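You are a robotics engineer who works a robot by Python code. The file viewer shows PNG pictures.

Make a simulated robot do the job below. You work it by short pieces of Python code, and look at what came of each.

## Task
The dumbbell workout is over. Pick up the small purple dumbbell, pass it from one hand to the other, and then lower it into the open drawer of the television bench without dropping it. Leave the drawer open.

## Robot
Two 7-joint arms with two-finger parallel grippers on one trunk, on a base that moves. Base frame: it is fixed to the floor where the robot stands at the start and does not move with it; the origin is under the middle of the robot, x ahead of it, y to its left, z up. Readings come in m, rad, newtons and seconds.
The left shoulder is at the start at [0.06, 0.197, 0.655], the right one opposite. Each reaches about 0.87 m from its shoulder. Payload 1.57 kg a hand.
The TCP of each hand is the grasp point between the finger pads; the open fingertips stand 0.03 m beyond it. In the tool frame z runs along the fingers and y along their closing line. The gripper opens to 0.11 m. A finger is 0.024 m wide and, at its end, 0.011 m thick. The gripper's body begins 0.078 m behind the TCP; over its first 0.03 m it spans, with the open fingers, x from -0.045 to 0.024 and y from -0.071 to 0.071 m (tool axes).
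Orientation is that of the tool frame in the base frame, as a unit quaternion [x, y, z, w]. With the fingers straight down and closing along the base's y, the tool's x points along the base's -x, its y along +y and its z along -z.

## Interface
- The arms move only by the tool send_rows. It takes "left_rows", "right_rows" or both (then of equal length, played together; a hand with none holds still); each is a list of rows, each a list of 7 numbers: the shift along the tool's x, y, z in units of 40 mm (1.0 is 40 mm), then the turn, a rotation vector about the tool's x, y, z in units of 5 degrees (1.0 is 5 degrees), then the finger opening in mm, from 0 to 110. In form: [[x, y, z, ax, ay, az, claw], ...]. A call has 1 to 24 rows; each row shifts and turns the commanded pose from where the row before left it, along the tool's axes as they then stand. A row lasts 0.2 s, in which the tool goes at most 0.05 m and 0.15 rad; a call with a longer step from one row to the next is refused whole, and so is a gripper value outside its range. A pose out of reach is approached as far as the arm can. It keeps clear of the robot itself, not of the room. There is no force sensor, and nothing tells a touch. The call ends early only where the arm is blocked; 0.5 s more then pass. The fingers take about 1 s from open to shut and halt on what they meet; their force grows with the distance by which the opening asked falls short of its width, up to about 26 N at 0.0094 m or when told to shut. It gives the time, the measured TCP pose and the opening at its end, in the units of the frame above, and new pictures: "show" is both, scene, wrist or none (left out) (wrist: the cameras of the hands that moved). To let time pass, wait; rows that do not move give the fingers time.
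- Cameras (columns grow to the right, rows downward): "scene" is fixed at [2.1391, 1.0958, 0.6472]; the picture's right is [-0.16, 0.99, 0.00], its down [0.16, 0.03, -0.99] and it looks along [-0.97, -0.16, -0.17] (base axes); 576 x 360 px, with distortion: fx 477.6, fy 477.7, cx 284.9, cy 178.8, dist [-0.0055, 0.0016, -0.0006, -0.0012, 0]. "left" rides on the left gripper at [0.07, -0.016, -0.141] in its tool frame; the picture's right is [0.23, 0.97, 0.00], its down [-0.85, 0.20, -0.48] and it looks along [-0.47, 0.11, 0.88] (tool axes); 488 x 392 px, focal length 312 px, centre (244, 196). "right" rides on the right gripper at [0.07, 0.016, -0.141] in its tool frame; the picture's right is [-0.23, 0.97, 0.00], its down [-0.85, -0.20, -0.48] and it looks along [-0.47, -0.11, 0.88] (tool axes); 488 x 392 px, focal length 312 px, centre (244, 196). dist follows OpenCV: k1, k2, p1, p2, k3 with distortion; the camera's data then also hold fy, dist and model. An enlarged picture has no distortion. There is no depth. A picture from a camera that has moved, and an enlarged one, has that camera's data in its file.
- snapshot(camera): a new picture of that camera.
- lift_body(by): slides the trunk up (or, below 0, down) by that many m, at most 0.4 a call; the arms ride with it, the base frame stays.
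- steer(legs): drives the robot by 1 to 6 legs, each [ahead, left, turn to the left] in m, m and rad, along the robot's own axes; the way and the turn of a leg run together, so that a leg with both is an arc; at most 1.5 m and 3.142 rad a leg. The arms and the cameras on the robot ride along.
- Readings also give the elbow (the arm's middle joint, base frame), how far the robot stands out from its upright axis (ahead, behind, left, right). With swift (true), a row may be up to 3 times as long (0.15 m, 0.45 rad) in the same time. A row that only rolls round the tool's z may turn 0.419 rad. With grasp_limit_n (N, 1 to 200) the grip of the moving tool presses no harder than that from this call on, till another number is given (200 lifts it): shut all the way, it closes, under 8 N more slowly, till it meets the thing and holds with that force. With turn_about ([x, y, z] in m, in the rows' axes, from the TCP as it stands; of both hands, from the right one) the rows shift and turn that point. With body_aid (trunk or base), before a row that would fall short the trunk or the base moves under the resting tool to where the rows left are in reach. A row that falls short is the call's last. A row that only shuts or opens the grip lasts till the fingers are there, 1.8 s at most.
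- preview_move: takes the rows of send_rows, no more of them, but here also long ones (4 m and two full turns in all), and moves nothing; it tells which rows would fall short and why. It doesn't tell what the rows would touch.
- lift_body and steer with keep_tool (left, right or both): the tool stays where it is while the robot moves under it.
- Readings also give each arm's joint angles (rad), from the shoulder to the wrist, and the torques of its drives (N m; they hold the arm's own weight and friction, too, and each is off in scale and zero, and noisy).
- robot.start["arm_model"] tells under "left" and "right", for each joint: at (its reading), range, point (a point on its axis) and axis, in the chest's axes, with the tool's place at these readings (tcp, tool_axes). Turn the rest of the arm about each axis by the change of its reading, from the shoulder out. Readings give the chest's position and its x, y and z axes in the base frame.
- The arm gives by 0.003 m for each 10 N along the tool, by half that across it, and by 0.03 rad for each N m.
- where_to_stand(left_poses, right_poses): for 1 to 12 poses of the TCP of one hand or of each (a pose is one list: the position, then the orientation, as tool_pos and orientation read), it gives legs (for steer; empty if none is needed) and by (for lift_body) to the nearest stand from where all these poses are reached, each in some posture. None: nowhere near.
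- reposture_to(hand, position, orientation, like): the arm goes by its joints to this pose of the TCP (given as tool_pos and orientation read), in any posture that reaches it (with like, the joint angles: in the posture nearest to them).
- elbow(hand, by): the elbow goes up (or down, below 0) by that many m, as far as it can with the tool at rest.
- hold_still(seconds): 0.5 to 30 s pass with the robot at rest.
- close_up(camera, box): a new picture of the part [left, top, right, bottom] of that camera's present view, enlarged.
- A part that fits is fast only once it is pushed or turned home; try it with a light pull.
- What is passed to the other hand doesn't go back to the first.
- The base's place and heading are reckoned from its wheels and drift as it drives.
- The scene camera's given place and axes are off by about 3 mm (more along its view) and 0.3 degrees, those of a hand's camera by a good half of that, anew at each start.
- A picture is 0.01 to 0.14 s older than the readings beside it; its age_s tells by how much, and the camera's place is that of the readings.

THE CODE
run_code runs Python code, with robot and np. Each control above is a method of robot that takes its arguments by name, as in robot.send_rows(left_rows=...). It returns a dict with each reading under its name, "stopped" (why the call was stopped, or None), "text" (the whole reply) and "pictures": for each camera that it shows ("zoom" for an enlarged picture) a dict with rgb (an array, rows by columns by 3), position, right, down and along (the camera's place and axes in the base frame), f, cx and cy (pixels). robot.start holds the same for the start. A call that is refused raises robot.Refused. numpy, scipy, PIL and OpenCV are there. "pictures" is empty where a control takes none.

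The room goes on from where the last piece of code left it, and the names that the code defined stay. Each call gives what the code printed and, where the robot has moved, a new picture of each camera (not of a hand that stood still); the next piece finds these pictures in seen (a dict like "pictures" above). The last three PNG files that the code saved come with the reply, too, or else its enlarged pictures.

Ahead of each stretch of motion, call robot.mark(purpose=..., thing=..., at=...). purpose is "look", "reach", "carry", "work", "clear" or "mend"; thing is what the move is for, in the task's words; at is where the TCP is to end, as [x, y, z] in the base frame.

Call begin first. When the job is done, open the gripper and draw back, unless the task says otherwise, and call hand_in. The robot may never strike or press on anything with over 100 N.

Request:
begin()

```text
The code runs in /workdir/runs/start0.
time: 0.0
left_tool_pos: [0.4104, 0.1829, 0.2513]
left_orientation: [0.0, 1.0, -0.001, -0.001]
left_gripper_width: 0.1097
left_joint angles: [-0.042, 0.977, 0.0, 2.042, 0.005, 0.12, 0.037]
left_joint torques: [0.45, -13.8, -0.05, -1.95, -0.02, 0.09, -0.03]
left_elbow: [0.3384, 0.188, 0.798]
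right_tool_pos: [0.3548, -0.1362, 0.309]
right_orientation: [-0.001, 1.0, 0.001, -0.001]
right_gripper_width: 0.1102
right_joint angles: [-0.229, 0.747, -0.028, 2.306, 0.216, 0.089, -0.005]
right_joint torques: [0.03, -11.24, -0.85, -1.59, -0.15, 0.0, -0.05]
right_elbow: [0.2917, -0.1422, 0.8602]
trunk travel left (down, up): [-0.15, 0.84]
robot x, y, heading: [-0.002, 0.0004, 0.005]
stands out: [0.456, 0.318, 0.305, 0.302]
chest position: [0.0014, 0.0006, 0.6534]
chest axes: [[1.0, 0.0, -0.0023], [0.0, 1.0, -0.0002], [0.0023, 0.0002, 1.0]]
at 0 s; pictures: scene, right, left
```

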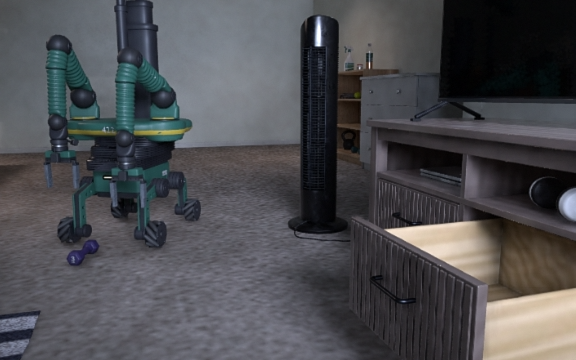

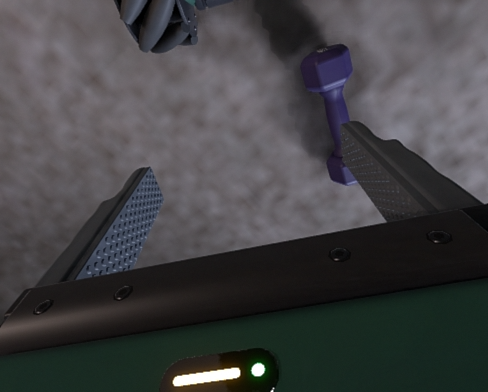

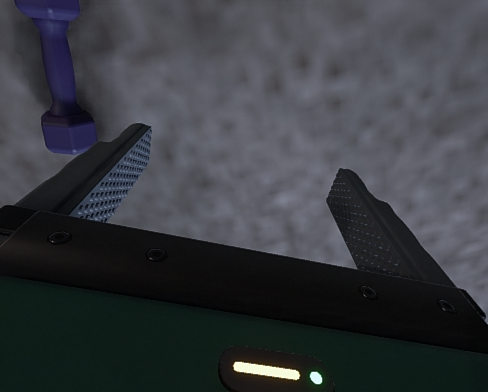

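```python
import json
s=robot.start
print(s.keys())
for k,p in s['pictures'].items():
    print(k,{a:b for a,b in p.items() if a!='rgb'})
print(json.dumps(s['arm_model'],default=lambda x:np.array(x).tolist()))
from PIL import Image
def save(p,name,sc=1):
    im=Image.fromarray(p['rgb'])
    if sc!=1: im=im.resize((im.width*sc,im.height*sc),Image.LANCZOS)
    im.save(name)
z1=robot.close_up(camera='scene',box=[40,210,136,280])['pictures']['zoom']
z2=robot.close_up(camera='scene',box=[330,150,576,360])['pictures']['zoom']
save(s['pictures']['scene'],'sc.png',2)
save(z1,'z1.png');save(z2,'z2.png')
for p in (z1,z2):print({a:b for a,b in p.items() if a!='rgb'},p['rgb'].shape)
```

```text
dict_keys(['stopped', 'text', 'time', 'left_tool_pos', 'left_orientation', 'left_gripper_width', 'left_joint angles', 'left_joint torques', 'left_elbow', 'right_tool_pos', 'right_orientation', 'right_gripper_width', 'right_joint angles', 'right_joint torques', 'right_elbow', 'trunk travel left (down, up)', 'robot x, y, heading', 'stands out', 'chest position', 'chest axes', 'pictures', 'arm_model'])
scene {'position': array([2.1391, 1.0958, 0.6472]), 'right': array([-0.1591,  0.9873,  0.    ]), 'down': array([ 0.1636,  0.0264, -0.9862]), 'along': array([-0.9736, -0.1569, -0.1657]), 'f': 477.6, 'cx': 284.9, 'cy': 178.8, 'fy': 477.7, 'dist': array([-0.0055,  0.0016, -0.0006, -0.0012,  0.    ]), 'model': 'radial', 'age_s': 0.116}
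right {'position': array([ 0.2834, -0.1204,  0.4498]), 'right': array([2.276e-01, 9.738e-01, 5.000e-04]), 'down': array([ 0.8549, -0.2001,  0.4787]), 'along': array([ 0.4662, -0.1086, -0.878 ]), 'f': 311.5, 'cx': 244.0, 'cy': 196.0, 'age_s': 0.118}
left {'position': array([0.3408, 0.1659, 0.3919]), 'right': array([-0.2275,  0.9738,  0.0012]), 'down': array([0.8553, 0.1992, 0.4783]), 'along': array([ 0.4655,  0.1098, -0.8782]), 'f': 311.5, 'cx': 244.0, 'cy': 196.0, 'age_s': 0.131}
{"left": {"at": [-0.04154, 0.97808, -0.0007, 2.04238, 0.00436, 0.11973, 0.03683], "range": [[-2.25147, 2.25147], [-0.31416, 2.70526], [-2.56563, 2.56563], [0.03491, 2.56563], [-2.86234, 2.86234], [-2.00713, 2.00713], [-3.00197, 3.00197]], "point": [[0.0587, 0.1971, -0.0989], [0.0585, 0.197, 0.0011], [0.1356, 0.1938, 0.0534], [0.3354, 0.1855, 0.1458], [0.3827, 0.1836, 0.052], [0.4086, 0.1827, -0.1568], [0.4088, 0.1828, -0.2268]], "axis": [[-0.0023, -0.0002, 1.0], [0.0416, 0.9991, 0.0003], [-0.8274, 0.0346, -0.5605], [0.0412, 0.9992, 0.0009], [-0.1229, 0.0042, 0.9924], [0.0368, 0.9993, 0.0004], [-0.0037, -0.0002, 1.0]], "slides": [false, false, false, false, false, false, false], "tcp": [0.4095, 0.1828, -0.3998], "tool_axes": [[-1.0, 0.0, -0.0037], [0.0, 1.0, 0.0002], [0.0037, 0.0002, -1.0]]}, "right": {"at": [-0.22899, 0.7477, -0.02705, 2.30523, 0.21642, 0.08954, -0.00593], "range": [[-2.25147, 2.25147], [-0.31416, 2.70526], [-2.56563, 2.56563], [0.03491, 2.56563], [-2.86234, 2.86234], [-2.00713, 2.00713], [-3.00197, 3.00197]], "point": [[0.0587, -0.1973, -0.0989], [0.0585, -0.1973, 0.0011], [0.12, -0.183, 0.0695], [0.2892, -0.1445, 0.2053], [0.333, -0.137, 0.1099], [0.3526, -0.1369, -0.0995], [0.3528, -0.1368, -0.1695]], "axis": [[0.0023, 0.0002, -1.0], [-0.227, 0.9739, -0.0003], [0.6605, 0.1542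, 0.7349], [-0.2075, 0.9781, -0.0187], [0.093, 0.0007, -0.9957], [0.0065, 1.0, 0.0013], [0.0036, 0.0013, -1.0]], "slides": [false, false, false, false, false, false, false], "tcp": [0.3534, -0.1365, -0.3425], "tool_axes": [[-1.0, 0.0006, -0.0036], [0.0006, 1.0, 0.0013], [0.0036, 0.0013, -1.0]]}}
{'position': array([2.1391, 1.0958, 0.6472]), 'right': array([-0.1591,  0.9873,  0.    ]), 'down': array([ 0.1636,  0.0264, -0.9862]), 'along': array([-0.9736, -0.1569, -0.1657]), 'f': 2440.6, 'cx': 1294.0, 'cy': -159.7, 'age_s': 0.116} (358, 576, 3)
{'position': array([2.1391, 1.0958, 0.6472]), 'right': array([-0.1591,  0.9873,  0.    ]), 'down': array([ 0.1636,  0.0264, -0.9862]), 'along': array([-0.9736, -0.1569, -0.1657]), 'f': 811.7, 'cx': 75.8, 'cy': 48.8, 'age_s': 0.116} (358, 576, 3)
at 0 s; pictures: sc.png, z1.png, z2.png
```

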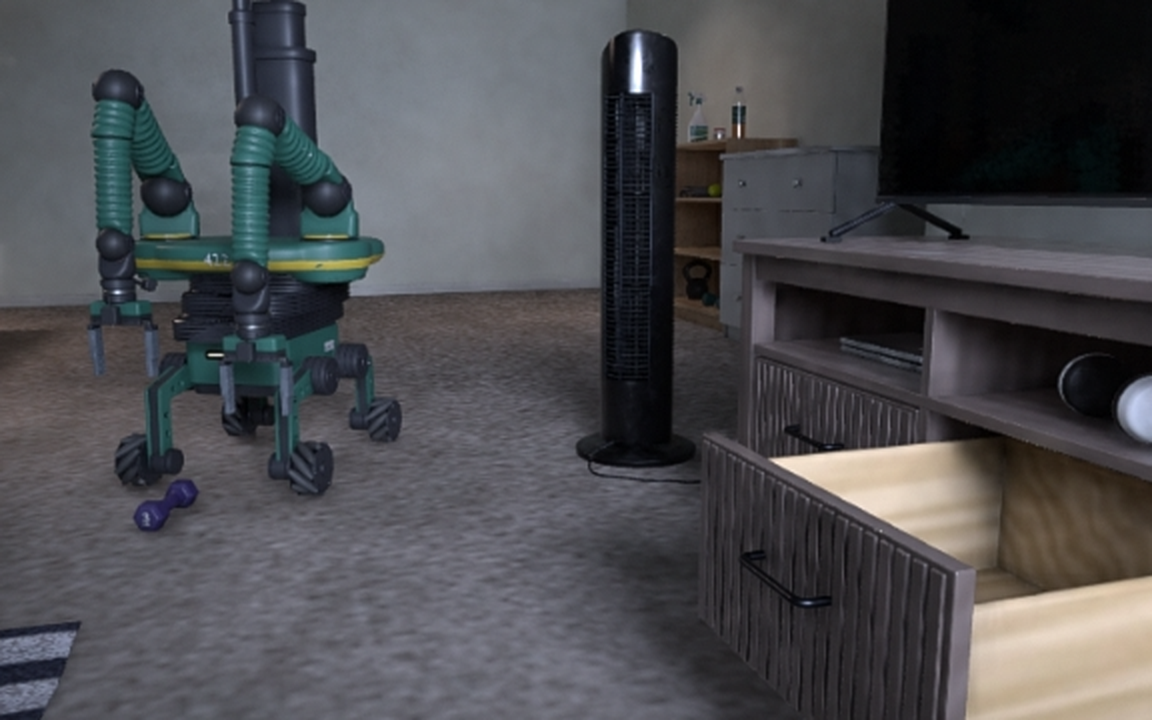

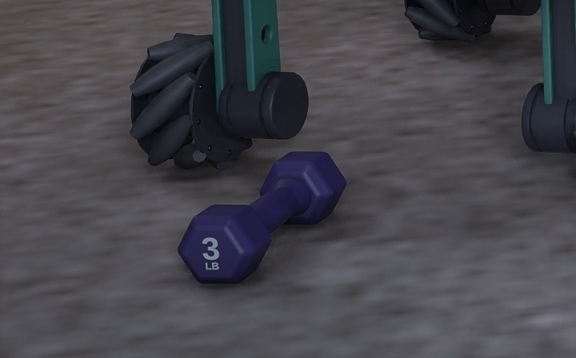

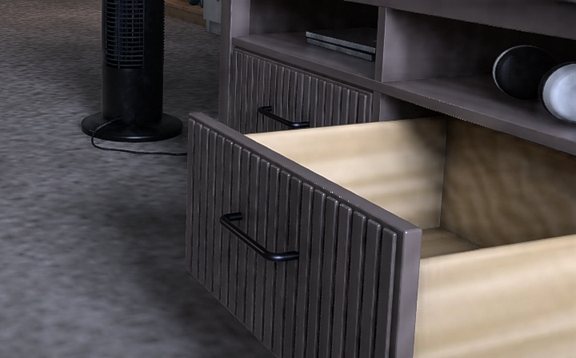

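```python
zr=robot.close_up(camera='right',box=[250,30,410,200])['pictures']['zoom']
zl=robot.close_up(camera='left',box=[0,0,180,170])['pictures']['zoom']
save(zr,'zr.png',2);save(zl,'zl.png',2);save(z1,'z1.png',2)
for p in (zr,zl):print({a:b for a,b in p.items() if a!='rgb'},p['rgb'].shape)
```

```text
{'position': array([ 0.2834, -0.1204,  0.4498]), 'right': array([2.276e-01, 9.738e-01, 5.000e-04]), 'down': array([ 0.8549, -0.2001,  0.4787]), 'along': array([ 0.4662, -0.1086, -0.878 ]), 'f': 718.4, 'cx': 45.7, 'cy': 382.8, 'age_s': 0.118} (392, 488, 3)
{'position': array([0.3408, 0.1659, 0.3919]), 'right': array([-0.2275,  0.9738,  0.0012]), 'down': array([0.8553, 0.1992, 0.4783]), 'along': array([ 0.4655,  0.1098, -0.8782]), 'f': 718.4, 'cx': 562.6, 'cy': 452.0, 'age_s': 0.131} (392, 488, 3)
at 0 s; pictures: zr.png, zl.png, z1.png
```

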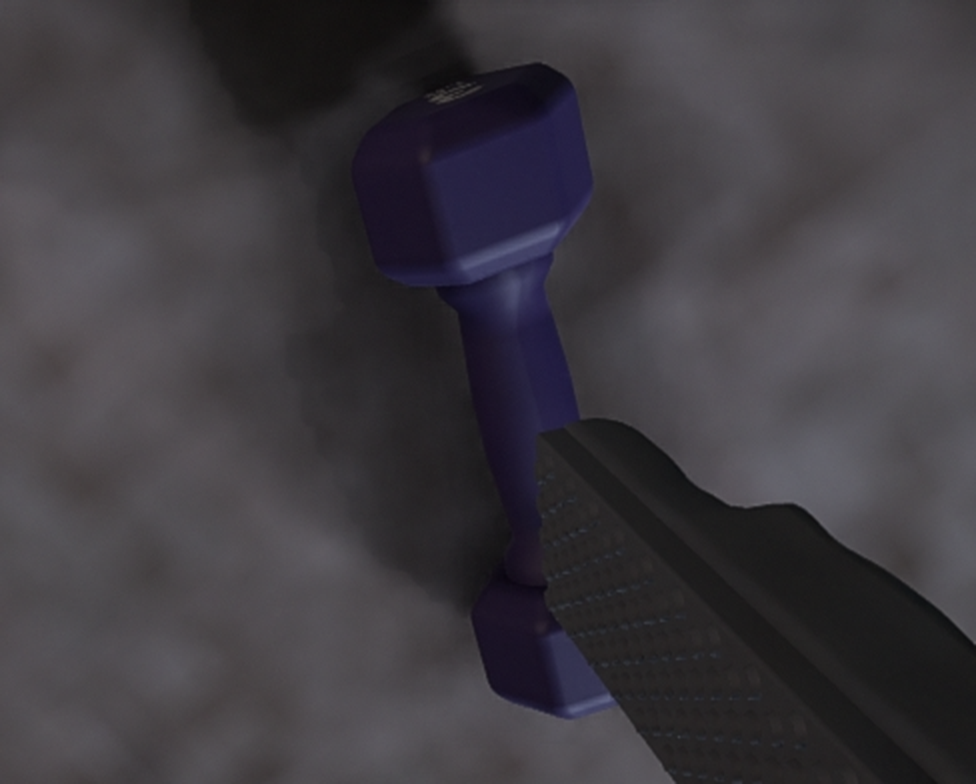

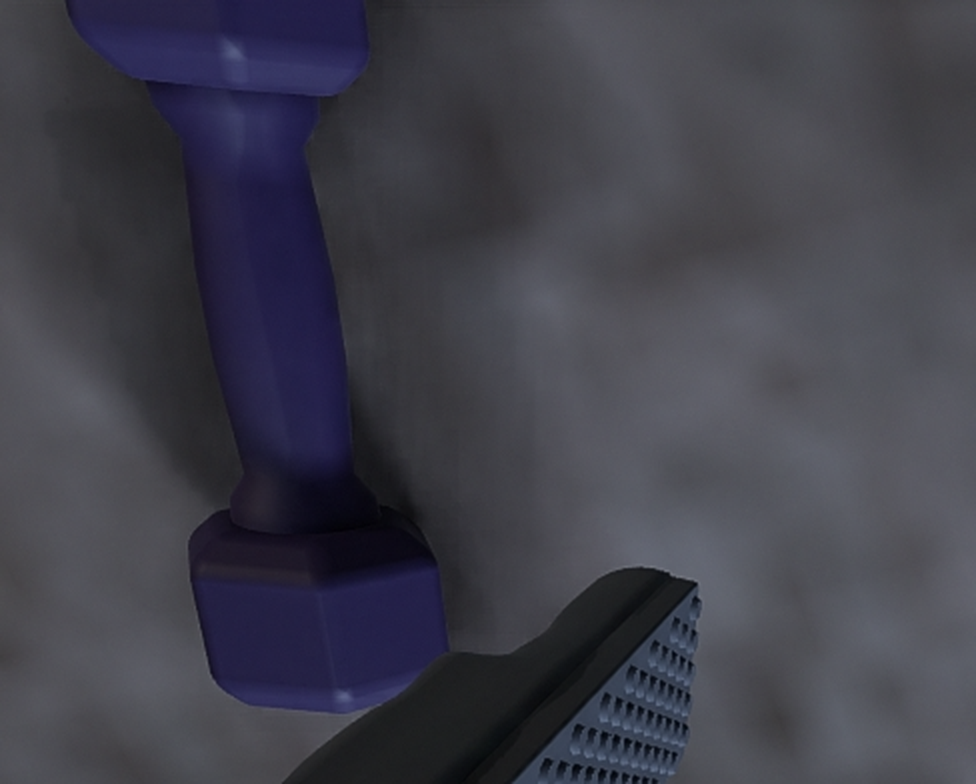

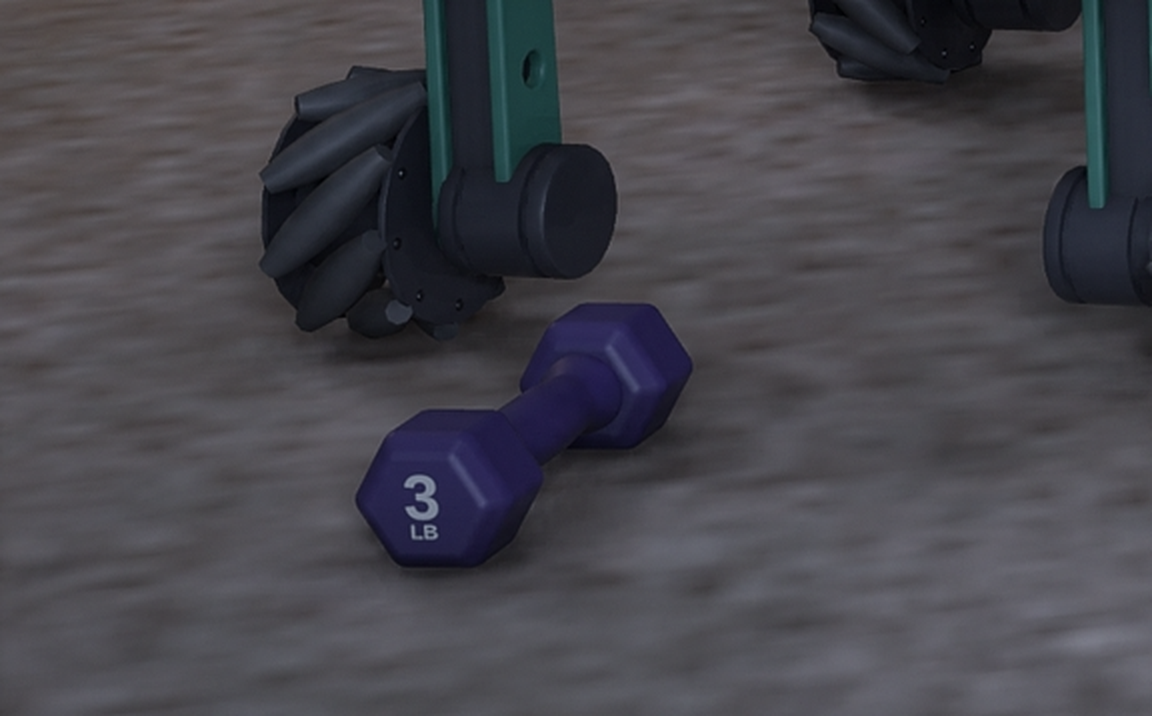

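```python
import cv2
from scipy.spatial.transform import Rotation as Rot
from scipy.optimize import least_squares, minimize
def ray(p,u,v):
    x=(u-p['cx'])/p['f']; y=(v-p['cy'])/p.get('fy',p['f'])
    if 'dist' in p:
        x,y=cv2.undistortPoints(np.array([[[x,y]]],float),np.eye(3),np.array(p['dist']))[0,0]
    d=np.array(p['along'])+x*np.array(p['right'])+y*np.array(p['down'])
    return np.array(p['position']),d/np.linalg.norm(d)
def onz(p,u,v,z):
    o,d=ray(p,u,v); return o+d*(z-o[2])/d[2]
def proj(p,X):
    X=np.atleast_2d(X)-p['position']
    z=X@p['along']
    return np.c_[p['cx']+p['f']*(X@p['right'])/z,p['cy']+p['f']*(X@p['down'])/z]
def tri(obs):
    A=np.zeros((3,3));b=np.zeros(3)
    for p,u,v in obs:
        o,d=ray(p,u,v);M=np.eye(3)-np.outer(d,d);A+=M;b+=M@o
    X=np.linalg.solve(A,b)
    return X,[np.linalg.norm(np.cross(X-ray(p,u,v)[0],ray(p,u,v)[1])) for p,u,v in obs]
print(onz(z1,211,252,0.03),onz(z1,290,196,0.03),onz(z1,211,284,0))
print(onz(zr,228,46,0.03),onz(zr,262,280,0.03),onz(zl,152,250,0.03),onz(zl,117,42,0.03))
def pmask(p):
    a=cv2.GaussianBlur(p['rgb'].astype(np.float32),(0,0),1.0)
    return ((a[...,2]-a[...,1])/(a.sum(-1)+10))
ims=[np.clip(pmask(p)*1000,0,255).astype(np.uint8) for p in (z1,zr,zl)]
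ims[0]=np.pad(ims[0],((0,34),(0,0)))
Image.fromarray(np.hstack(ims)).save('m.png')
```

```text
[ 0.51198875 -0.00186323  0.03      ] [ 0.3752395  -0.01959866  0.03      ] [ 0.50087452 -0.01142631  0.        ]
[ 0.33030497 -0.03192274  0.03      ] [ 0.46633796 -0.02581097  0.03      ] [ 0.46759088 -0.01365623  0.03      ] [ 0.37802319 -0.02508595  0.03      ]
at 0 s; pictures: m.png
```

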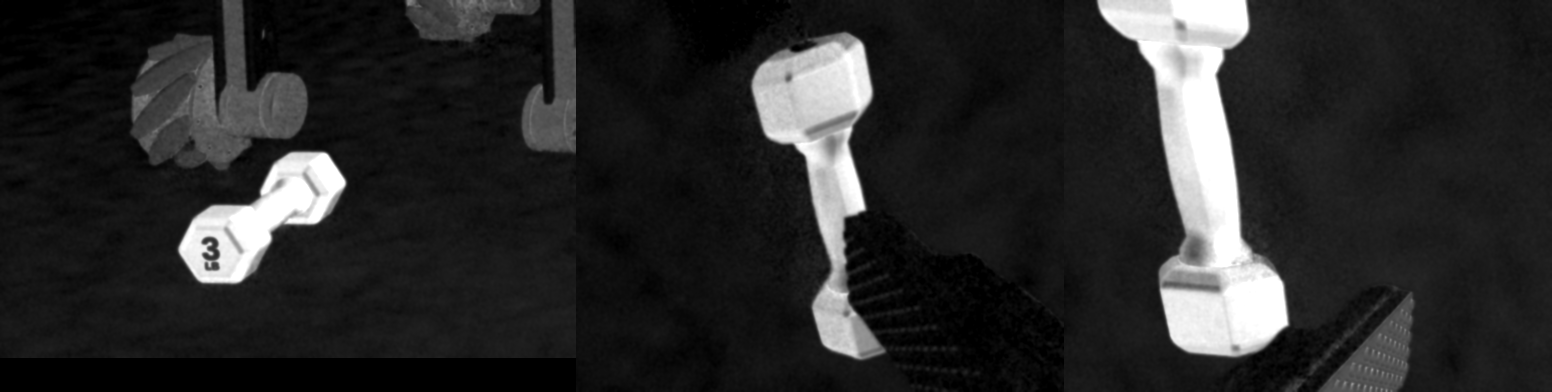

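```python
def parts(sh):
    Rr,L,g,ch,cr,r0,r1,r2=sh  # corner radius, half length, half gap, chamfer axial, radial, handle radii
    a=np.arange(6)*np.pi/3; out=[]
    ring=lambda x,r,a:np.c_[np.full(len(a),x),r*np.cos(a),r*np.sin(a)]
    for sg in (1,-1):
        out.append(np.vstack([ring(sg*g,Rr-cr,a),ring(sg*(g+ch),Rr,a),ring(sg*(L-ch),Rr,a),ring(sg*L,Rr-cr,a)]))
    b=np.arange(20)*np.pi/10; h=g-0.009
    out.append(np.vstack([ring(t*h,r0+(r1-r0)*t*t,b) for t in np.linspace(-1,1,7)]))
    for sg in (1,-1): out.append(np.vstack([ring(sg*h,r1,b),ring(sg*g,r2,b)]))
    return out
def sdf_hull(P2,Q):
    H=cv2.convexHull(P2.astype(np.float32))[:,0].astype(float)
    A=H;B=np.roll(H,-1,0);E=B-A
    D=Q[:,None]-A[None]
    t=np.clip((D*E).sum(-1)/((E*E).sum(-1)+1e-12),0,1)
    d=np.linalg.norm(D-t[...,None]*E,axis=-1).min(1)
    cr=E[None,:,0]*D[...,1]-E[None,:,1]*D[...,0]
    ins=(cr>=0).all(1)|(cr<=0).all(1)
    return np.where(ins,-d,d)
def contour(p,th=0.115,excl=None):
    m=(pmask(p)>th).astype(np.uint8)
    m=cv2.morphologyEx(m,cv2.MORPH_OPEN,np.ones((3,3)))
    cs,_=cv2.findContours(m,cv2.RETR_EXTERNAL,cv2.CHAIN_APPROX_NONE)
    c=max(cs,key=cv2.contourArea)[:,0].astype(float)
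    h,w=m.shape
    k=(c[:,0]>2)&(c[:,1]>2)&(c[:,0]<w-3)&(c[:,1]<h-3)
    c=c[k]
    if excl is not None:c=c[~excl(c)]
    return c[::3]
C=[contour(z1,0.14),contour(zr,0.10,lambda c:(c[:,0]>263)&(c[:,1]>205)),contour(zl,0.11,lambda c:(c[:,0]>180)&(c[:,1]>320))]
def resid(p,c,pos,R,sh):
    return np.min([sdf_hull(proj(p,P@R.T+pos),c) for P in parts(sh)],0)+0.5
def f(x):
    R=Rot.from_euler('z',x[3]).as_matrix()
    r=[resid(p,c+x[12+2*i:14+2*i],x[:3],R,x[4:12]) for i,(p,c) in enumerate(zip((z1,zr,zl),C))]
    return np.concatenate(r+[x[12:14]/13*3,x[14:]/3*3,[(x[2]-x[4]*0.866)/0.001*3]])
x0=np.r_[0.42,-0.02,0.027,0.1,0.031,0.09,0.048,0.006,0.005,0.015,0.012,0.016,np.zeros(6)]
r=least_squares(f,x0,loss='soft_l1',x_scale=np.r_[[0.001]*3,0.01,[0.001]*8,[1]*6])
print(r.x.round(4),np.std(r.fun))
xf=r.x;SH=xf[4:12]
def draw(p,pos,R,sh=None,off=(0,0)):
    im=np.clip(p['rgb']*1.6,0,255).astype(np.uint8).copy()
    for P in parts(SH if sh is None else sh):
        H=cv2.convexHull((proj(p,P@R.T+pos)-off).astype(np.float32))
        cv2.polylines(im,[(H*16).astype(np.int32)],True,(255,255,0),1,cv2.LINE_AA,4)
    return im
R0=Rot.from_euler('z',xf[3]).as_matrix()
ims=[draw(p,xf[:3],R0,off=xf[12+2*i:14+2*i]) for i,p in enumerate((z1,zr,zl))]
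ims[0]=np.pad(ims[0],((0,34),(0,0),(0,0)))
Image.fromarray(np.hstack(ims)).save('m.png')
```

```text
[ 4.20800e-01 -2.01000e-02  2.61000e-02  1.31600e-01  3.09000e-02
  9.01000e-02  4.79000e-02  7.50000e-03  6.50000e-03  1.40000e-02
  1.21000e-02  2.04000e-02 -6.97670e+00  3.75530e+00 -7.08000e-02
 -2.94710e+00  1.62110e+00 -1.21211e+01] 1.3510932194426637
at 0 s; pictures: m.png
```

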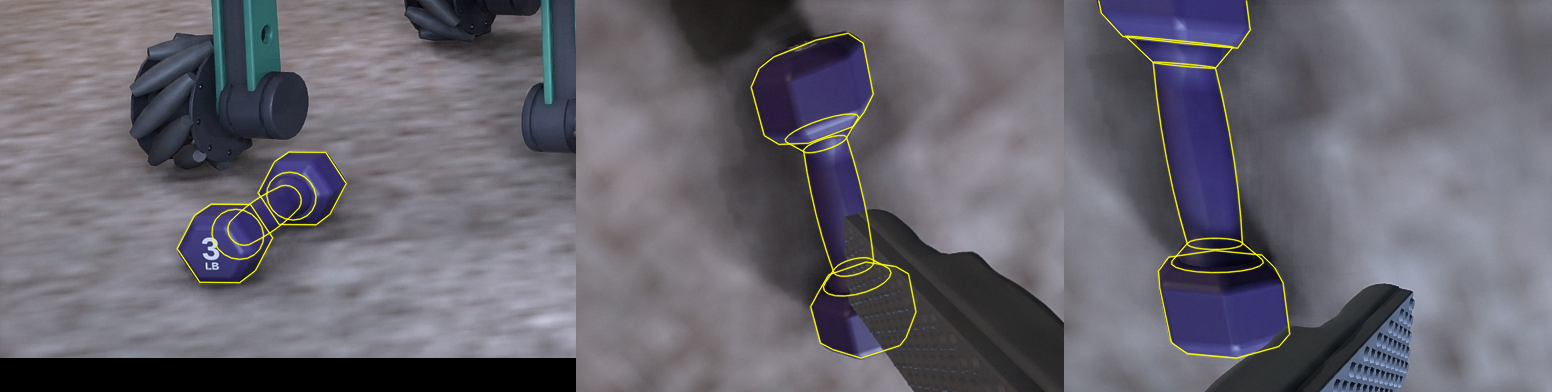

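```python
from scipy.spatial.transform import Slerp
from scipy.interpolate import CubicSpline
st=robot.start
def pose(r,h): return np.array(r[h+'_tool_pos']),Rot.from_quat(r[h+'_orientation'])
DOWN=Rot.from_quat([0,1,0,0])
def ori(yaw=0,roll=0,pitch=0): return Rot.from_euler('z',yaw)*Rot.from_euler('y',pitch)*Rot.from_euler('x',roll)*DOWN
def rows_of(p0,R0,poses,claws):
    out=[];p,R=p0,R0
    for (q,Q),c in zip(poses,claws):
        out.append([*map(float,R.inv().apply(q-p)/0.04),*map(float,(R.inv()*Q).as_rotvec()/np.radians(5)),float(c)])
        p,R=q,Q
    return out
def ease(n):
    t=np.arange(1,n+1)/n; return 0.5-0.5*np.cos(np.pi*t)
def bez(P,t):
    P=[np.array(p,float) for p in P]
    while len(P)>1:P=[a*(1-t)+b*t for a,b in zip(P,P[1:])]
    return P[0]
def path(p0,R0,ctrl,R1,n,c0,c1,ta=(0,1)):
    sl=Slerp([0,1],Rot.concatenate([R0,R1]));ps=[];cs=[]
    for t in ease(n):
        u=np.clip((t-ta[0])/(ta[1]-ta[0]),0,1)
        ps.append((bez([p0]+list(ctrl),t),sl(u)));cs.append(c0+(c1-c0)*t)
    rows=rows_of(p0,R0,ps,cs);a=np.array(rows)
    print('max step',np.linalg.norm(a[:,:3],axis=1).max()*0.04,np.linalg.norm(a[:,3:6],axis=1).max()*np.radians(5))
    return rows
DB=xf[:3].copy();yaw=xf[3];ax=np.array([np.cos(yaw),np.sin(yaw),0])
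G=DB+0.015*ax
p0,Q0=pose(st,'right')
pre=np.r_[G[:2],0.115]
rows=path(p0,Q0,[np.r_[G[:2],0.24],pre],ori(yaw),10,110,70)
print(robot.preview_move(right_rows=rows+[[0,0,2.0,0,0,0,70]])['text'])
sc=st['pictures']['scene']
for zt in (0.55,0.57):
    print('top',zt,onz(sc,367,120.5,zt),onz(sc,575,141,zt))
for zt in (0.30,0.33,0.36):
    print('front',zt,onz(z2,189,114,zt),onz(z2,406,233,zt),onz(z2,421,229,zt),'back',onz(z2,448,117,zt-0.025))
print('fan',onz(sc,318,227,0))
```

```text
max step 0.038361496863527106 0.020029480721079386
every row is in reach
top 0.55 [-0.05123268  1.11668368  0.55      ] [0.93726174 1.58725532 0.55      ]
top 0.57 [0.39945306 1.11238663 0.57      ] [1.18455357 1.48613282 0.57      ]
front 0.3 [0.74607559 1.07157256 0.3       ] [1.24663344 1.31929651 0.3       ] [1.23197544 1.33847208 0.3       ] back [0.59255719 1.54208723 0.275     ]
front 0.33 [0.86644061 1.07366594 0.33      ] [1.32374749 1.29998517 0.33      ] [1.31035602 1.31750387 0.33      ] back [0.71721137 1.50611566 0.305     ]
front 0.36 [0.98680562 1.07575933 0.36      ] [1.40086153 1.28067384 0.36      ] [1.3887366  1.29653566 0.36      ] back [0.84186554 1.4701441  0.335     ]
fan [-0.22304232  0.88653385  0.        ]
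at 0 s; pictures: scene
```

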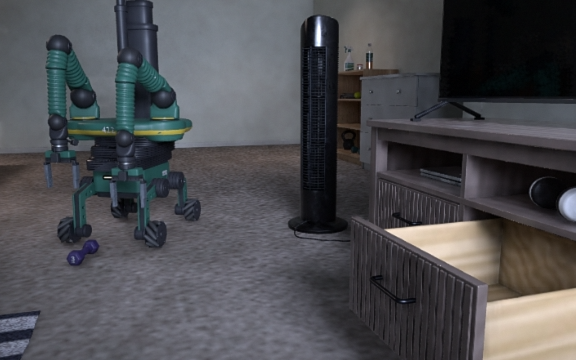

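```python
robot.mark(purpose='reach',thing='small purple dumbbell',at=[float(G[0]),float(G[1]),0.035])
r1=robot.send_rows(right_rows=rows,show='both')
print(r1['text'])
p=r1['pictures']['right']
Image.fromarray(draw(p,DB,R0)).resize((976,784)).save('m.png')
```

```text
time: 3.5
left_tool_pos: [0.4106, 0.1828, 0.2505]
left_orientation: [0.0, 1.0, -0.002, -0.001]
left_gripper_width: 0.1097
left_joint angles: [-0.04, 0.984, 0.0, 2.039, 0.003, 0.119, 0.037]
left_joint torques: [-0.11, -13.88, 0.21, -1.61, -0.02, 0.06, -0.05]
left_elbow: [0.3363, 0.1838, 0.8005]
right_tool_pos: [0.4358, -0.0189, 0.1171]
right_orientation: [-0.064, 0.998, -0.002, 0.0]
right_gripper_width: 0.0699
right_joint angles: [-0.463, 1.461, -0.017, 1.457, 0.063, 0.225, 0.271]
right_joint torques: [0.7, -15.96, -0.63, -3.13, -0.14, 0.12, 0.01]
right_elbow: [0.3421, -0.0587, 0.6533]
right joints allow a turn about the tool's z of: [0.0, -4.189]
trunk travel left (down, up): [-0.15, 0.84]
robot x, y, heading: [-0.002, 0.0004, 0.005]
stands out: [0.487, 0.319, 0.305, 0.302]
chest position: [0.002, 0.0006, 0.6549]
chest axes: [[1.0, 0.0, -0.0026], [0.0, 1.0, -0.0008], [0.0026, 0.0008, 1.0]]
at 4 s; pictures: scene, right, m.png
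```

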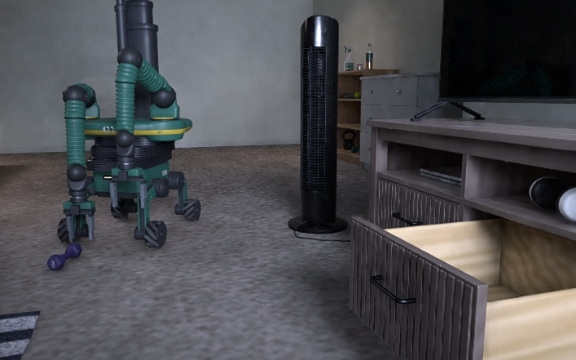

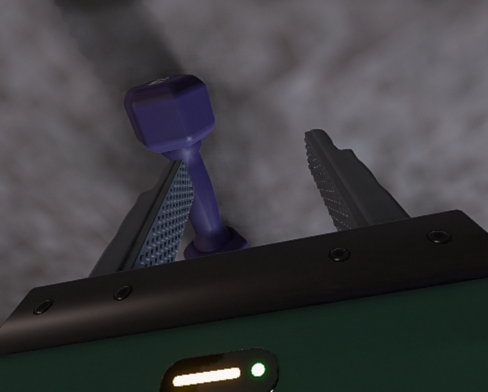

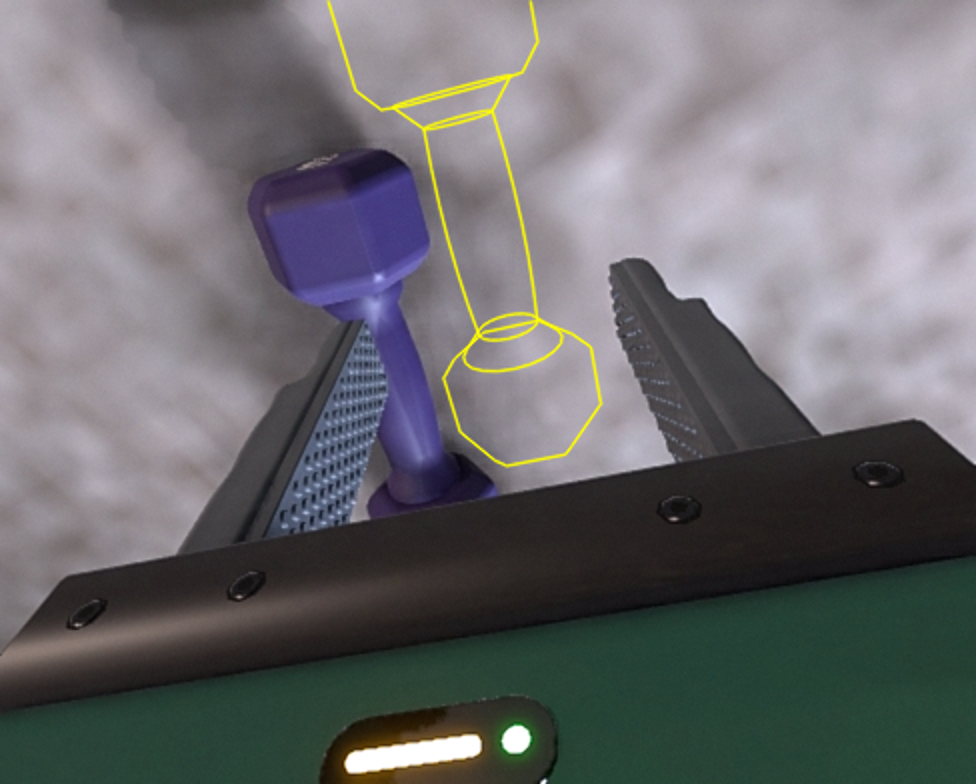

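```python
za=robot.close_up(camera='scene',box=[20,215,116,285])['pictures']['zoom']
rr=robot.snapshot(camera='right');pb=rr['pictures']['right']
zb=robot.close_up(camera='right',box=[90,60,310,270])['pictures']['zoom']
pl=robot.snapshot(camera='left')['pictures']['left']
print(rr.get('time'))
print('diff',np.abs(pmask(pb)-pmask(p)).max())
print(onz(p,159,81,0.027),onz(p,208,243,0.027))
ims=[za['rgb'],zb['rgb'],pl['rgb']];ims[0]=np.pad(ims[0],((0,34),(0,0),(0,0)))
Image.fromarray(np.hstack(ims)).save('m.png')
ims=[np.clip(pmask(q)*1000,0,255).astype(np.uint8) for q in (za,zb,pl)];ims[0]=np.pad(ims[0],((0,34),(0,0)))
Image.fromarray(np.hstack(ims)).save('m2.png')
```

```text
None
diff 0.036140725
[ 0.3909179  -0.07530389  0.027     ] [ 0.53354755 -0.06320544  0.027     ]
at 4 s; pictures: m.png, m2.png
```

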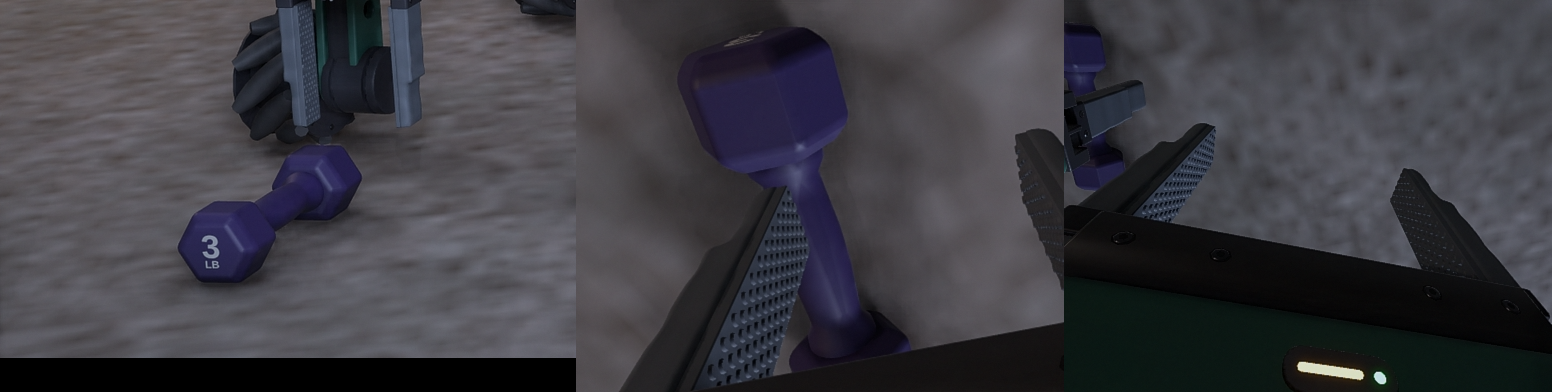

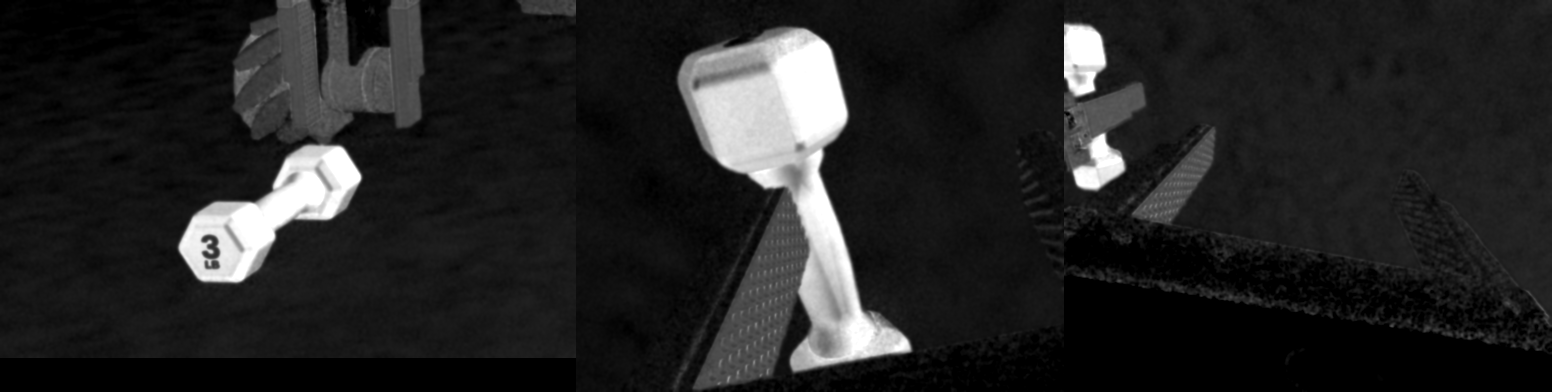

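```python
Cb=contour(zb,0.11,lambda c:((c[:,0]<240)&(c[:,1]>180)&(c[:,1]<300))|(c[:,1]>366-(c[:,0]-215)*0.17))
Ca=contour(za,0.14)
def f2(x):
    sh=x[4:12]
    Ra=Rot.from_euler('z',x[3]).as_matrix();Rb=Rot.from_euler('z',x[15]).as_matrix()
    pa=x[:3];pb_=np.r_[x[12:14],x[2]]
    os_=x[16:18];orr=x[18:20];ol=x[20:22]
    r=[resid(z1,C[0]+os_,pa,Ra,sh),resid(zr,C[1]+orr*zr['f'],pa,Ra,sh),resid(zl,C[2]+ol*zl['f'],pa,Ra,sh),
       resid(za,Ca+os_,pb_,Rb,sh),resid(zb,Cb+orr*zb['f'],pb_,Rb,sh)]
    return np.concatenate(r+[os_/13*2,orr/0.005*2,ol/0.007*2,[(x[2]-x[4]*0.866)/0.001*2,x[14]]])
x0=np.r_[xf[:12],0.48,-0.068,0,0.08,-7,4,0,0,0,0]
r=least_squares(f2,x0,loss='soft_l1',x_scale=np.r_[[0.001]*3,0.01,[0.001]*11,0.01,1,1,[0.002]*4])
print(r.x.round(4),np.std(r.fun));x2=r.x;SH=x2[4:12]
DB=np.r_[x2[12:14],x2[2]];yaw=x2[15];R0=Rot.from_euler('z',yaw).as_matrix()
ims=[draw(za,DB,R0,off=x2[16:18]),draw(zb,DB,R0,off=x2[18:20]*zb['f']),draw(pl,DB,R0,off=x2[20:22]*pl['f'])];ims[0]=np.pad(ims[0],((0,34),(0,0),(0,0)))
Image.fromarray(np.hstack(ims)).save('m.png')
ax=np.array([np.cos(yaw),np.sin(yaw),0]);G=DB+0.015*ax
p0,Q0=pose(r1,'right')
rows=path(p0,Q0,[np.r_[G[:2],0.115],np.r_[G[:2],0.10],np.r_[G[:2],0.035]],ori(yaw),9,70,70,ta=(0,0.6))
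print(G,robot.preview_move(right_rows=rows)['text'])
```

```text
[ 4.20100e-01 -2.31000e-02  2.83000e-02  1.29600e-01  3.06000e-02
  9.00000e-02  4.88000e-02  6.90000e-03  5.90000e-03  1.38000e-02
  1.19000e-02  2.21000e-02  4.81500e-01 -6.53000e-02 -0.00000e+00
  1.11700e-01 -1.07377e+01  7.99700e-01 -6.10000e-03 -3.80000e-03
 -1.02000e-02 -1.85000e-02] 1.361136850393189
max step 0.02033561659346301 0.004889692856273159
[ 0.49636162 -0.06362563  0.02825542] every row is in reach
at 4 s; pictures: scene, m.png
```

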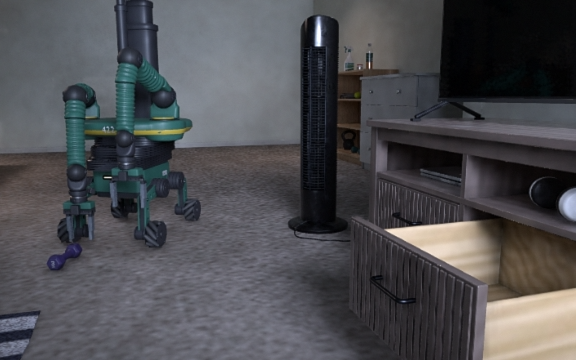

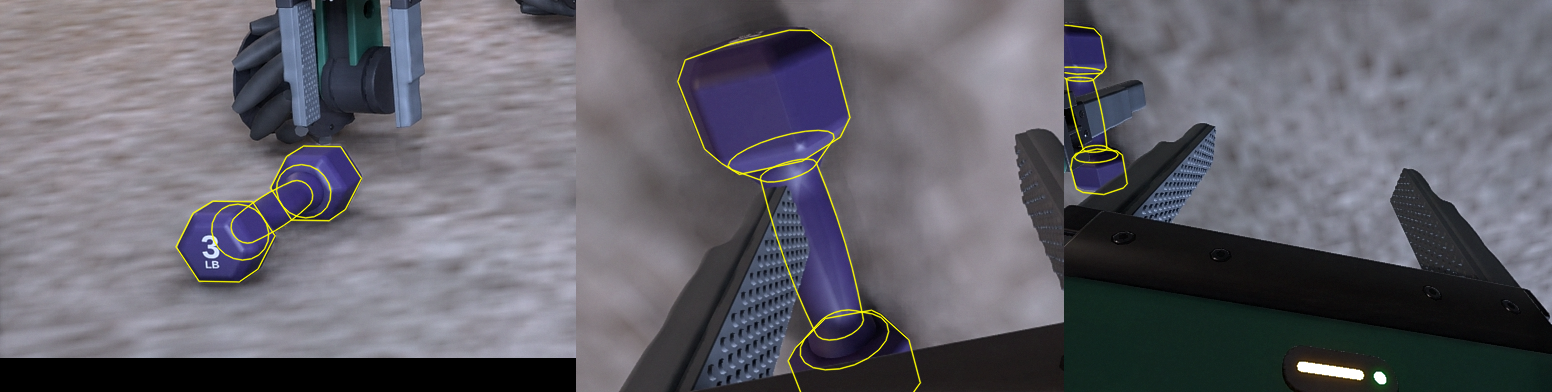

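```python
def parts(sh):
    Rr,L,g,ch,cr,r0,r1,r2=sh
    a=np.arange(6)*np.pi/3; out=[]
    ring=lambda x,r,a:np.c_[np.full(len(a),x),r*np.cos(a),r*np.sin(a)]
    for sg in (1,-1):
        out.append(np.vstack([ring(sg*g,Rr-cr,a),ring(sg*(g+ch),Rr,a),ring(sg*(L-ch),Rr,a),ring(sg*L,Rr-cr,a)]))
    b=np.arange(20)*np.pi/10; h=g-0.012
    out.append(np.vstack([ring(t*h,r0+(r1-r0)*t*t,b) for t in np.linspace(-1,1,7)]))
    for sg in (1,-1): out.append(np.vstack([ring(sg*h,r1,b),ring(sg*(g-0.005),r2-0.001,b),ring(sg*g,r2,b)]))
    return out
views=[(z1,C[0]),(zr,C[1]),(zl,C[2]),(za,Ca),(zb,Cb)]
def f3(x):
    sh=x[:8];r=[]
    for i,(p_,c) in enumerate(views):
        q=x[8+4*i:12+4*i]
        r.append(resid(p_,c,q[:3],Rot.from_euler('z',q[3]).as_matrix(),sh))
        r.append([(q[2]-sh[0]*0.866)/0.002*3])
    return np.concatenate(r)
x0=np.r_[SH[:7],0.017,[0.42,-0.02,0.027,0.13]*3,[0.48,-0.065,0.027,0.09]*2]
r=least_squares(f3,x0,loss='soft_l1',x_scale=np.r_[[0.001]*8,[0.001,0.001,0.001,0.01]*5])
print(r.x[:8].round(4),'\n',r.x[8:].reshape(5,4).round(4),np.std(r.fun));x3=r.x;SH=x3[:8]
ims=[]
for i in (3,4,2):
    q=x3[8+4*i:12+4*i];ims.append(draw(views[i][0],q[:3],Rot.from_euler('z',q[3]).as_matrix()))
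ims[0]=np.pad(ims[0],((0,34),(0,0),(0,0)))
Image.fromarray(np.hstack(ims)).save('m.png')
def fing(p,rd,h,sc_=2):
    P,Q=pose(rd,h);w=rd[h+'_gripper_width']/2
    im=cv2.resize(np.clip(p['rgb']*1.5,0,255).astype(np.uint8),None,fx=sc_,fy=sc_,interpolation=cv2.INTER_CUBIC)
    for sg in(1,-1):
        X=np.array([[0.012,sg*w,-0.05],[0.012,sg*w,0.03],[-0.012,sg*w,0.03],[-0.012,sg*w,-0.05]])
        H=(proj(p,Q.apply(X)+P)+0.5)*sc_-0.5
        cv2.polylines(im,[(H*16).astype(np.int32)],False,(255,255,0),1,cv2.LINE_AA,4)
    return im
Image.fromarray(np.hstack([fing(pb,r1,'right'),fing(pl,r1,'left')])).save('m2.png')
```

```text
[0.0306 0.0901 0.0488 0.0068 0.006  0.014  0.012  0.0176] 
 [[ 0.415  -0.0177  0.0272  0.1329]
 [ 0.4222 -0.0206  0.0281  0.1312]
 [ 0.4256 -0.0193  0.0295  0.1308]
 [ 0.4753 -0.0596  0.0273  0.102 ]
 [ 0.4823 -0.0638  0.0295  0.112 ]] 1.1866190396241345
at 4 s; pictures: m.png, m2.png
```

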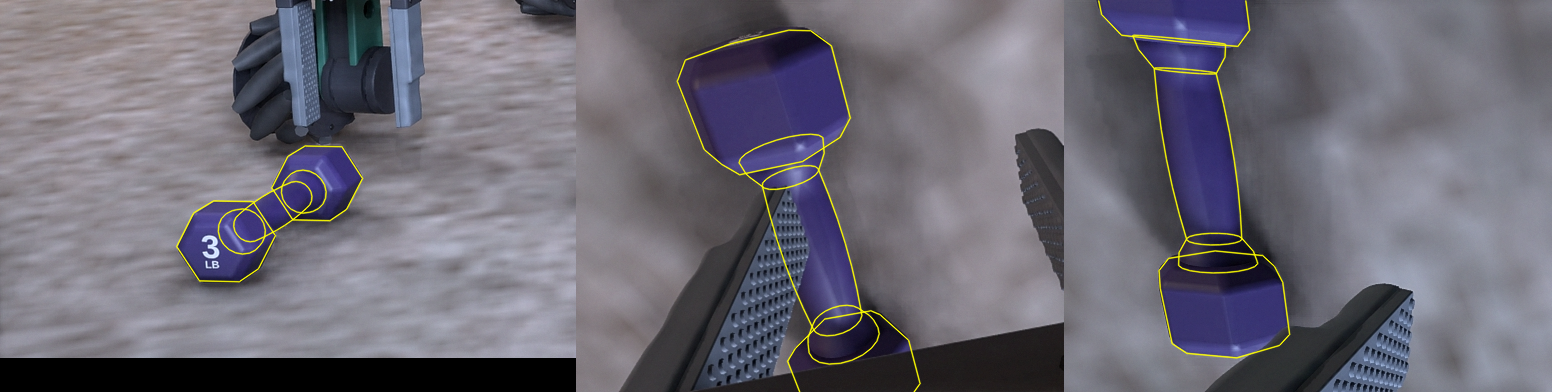

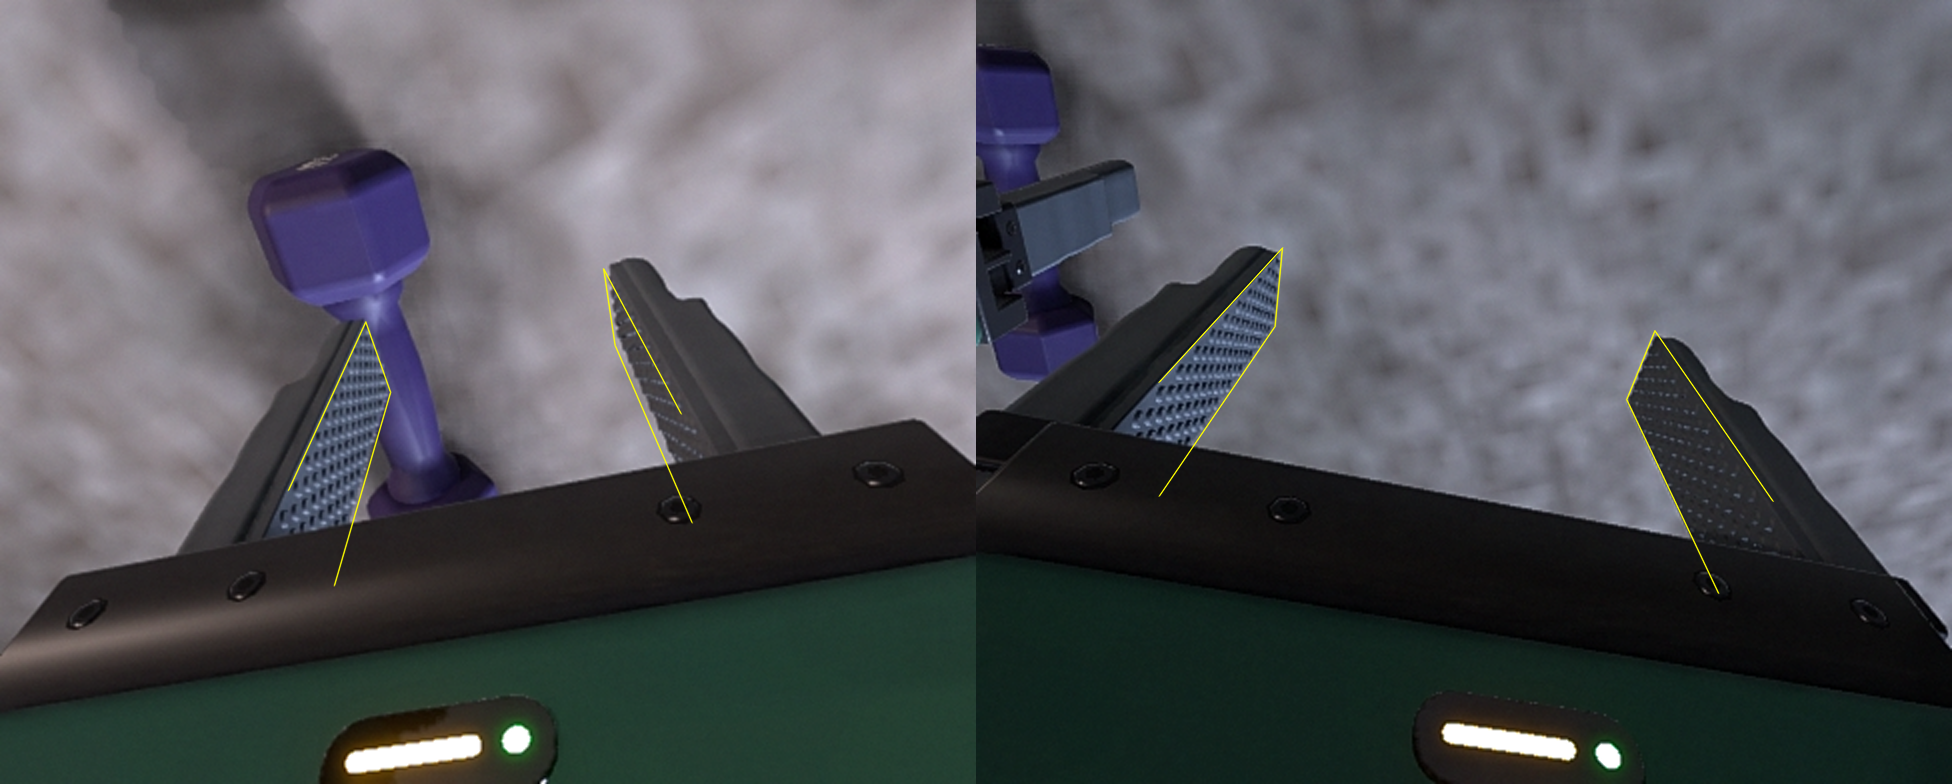

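```python
DB=np.array([0.4823,-0.064,0.028]);yaw=0.109;R0=Rot.from_euler('z',yaw).as_matrix()
ax=np.array([np.cos(yaw),np.sin(yaw),0]);G=DB+0.016*ax
p0,Q0=pose(r1,'right');p0=np.array([0.4357,-0.0185,0.116])
rows=path(p0,Q0,[np.r_[G[:2],0.116],np.r_[G[:2],0.11],np.r_[G[:2],0.036]],ori(yaw),9,70,70,ta=(0,0.6))
robot.mark(purpose='reach',thing='small purple dumbbell',at=[float(G[0]),float(G[1]),0.036])
r2=robot.send_rows(right_rows=rows,show='both')
print(G,r2['text'])
p=r2['pictures']['right']
Image.fromarray(draw(p,DB,R0)).resize((976,784)).save('m.png')
save(robot.close_up(camera='scene',box=[20,205,116,275])['pictures']['zoom'],'z.png')
```

```text
max step 0.020469922846315186 0.005642359004362435
[ 0.49820505 -0.06225945  0.028     ] time: 5.7
left_tool_pos: [0.4106, 0.1827, 0.2506]
left_orientation: [0.0, 1.0, -0.001, -0.001]
left_gripper_width: 0.1097
left_joint angles: [-0.04, 0.984, 0.0, 2.039, 0.003, 0.119, 0.037]
left_joint torques: [0.46, -13.49, 0.26, -1.8, 0.01, 0.09, -0.02]
left_elbow: [0.3363, 0.1838, 0.8005]
right_tool_pos: [0.4973, -0.0617, 0.0363]
right_orientation: [-0.057, 0.998, 0.003, 0.0]
right_gripper_width: 0.0699
right_joint angles: [-0.3, 1.819, -0.005, 0.88, 0.023, 0.44, 0.168]
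right_joint torques: [0.77, -16.6, -0.93, -3.5, -0.11, -0.04, -0.09]
right_elbow: [0.3427, -0.1109, 0.5435]
right joints allow a turn about the tool's z of: [1.92, -3.665]
trunk travel left (down, up): [-0.15, 0.84]
robot x, y, heading: [-0.002, 0.0004, 0.005]
stands out: [0.549, 0.318, 0.305, 0.302]
chest position: [0.0021, 0.0004, 0.6549]
chest axes: [[1.0, 0.0, -0.0028], [0.0, 1.0, -0.0005], [0.0028, 0.0005, 1.0]]
at 6 s; pictures: scene, right, m.png, z.png
```

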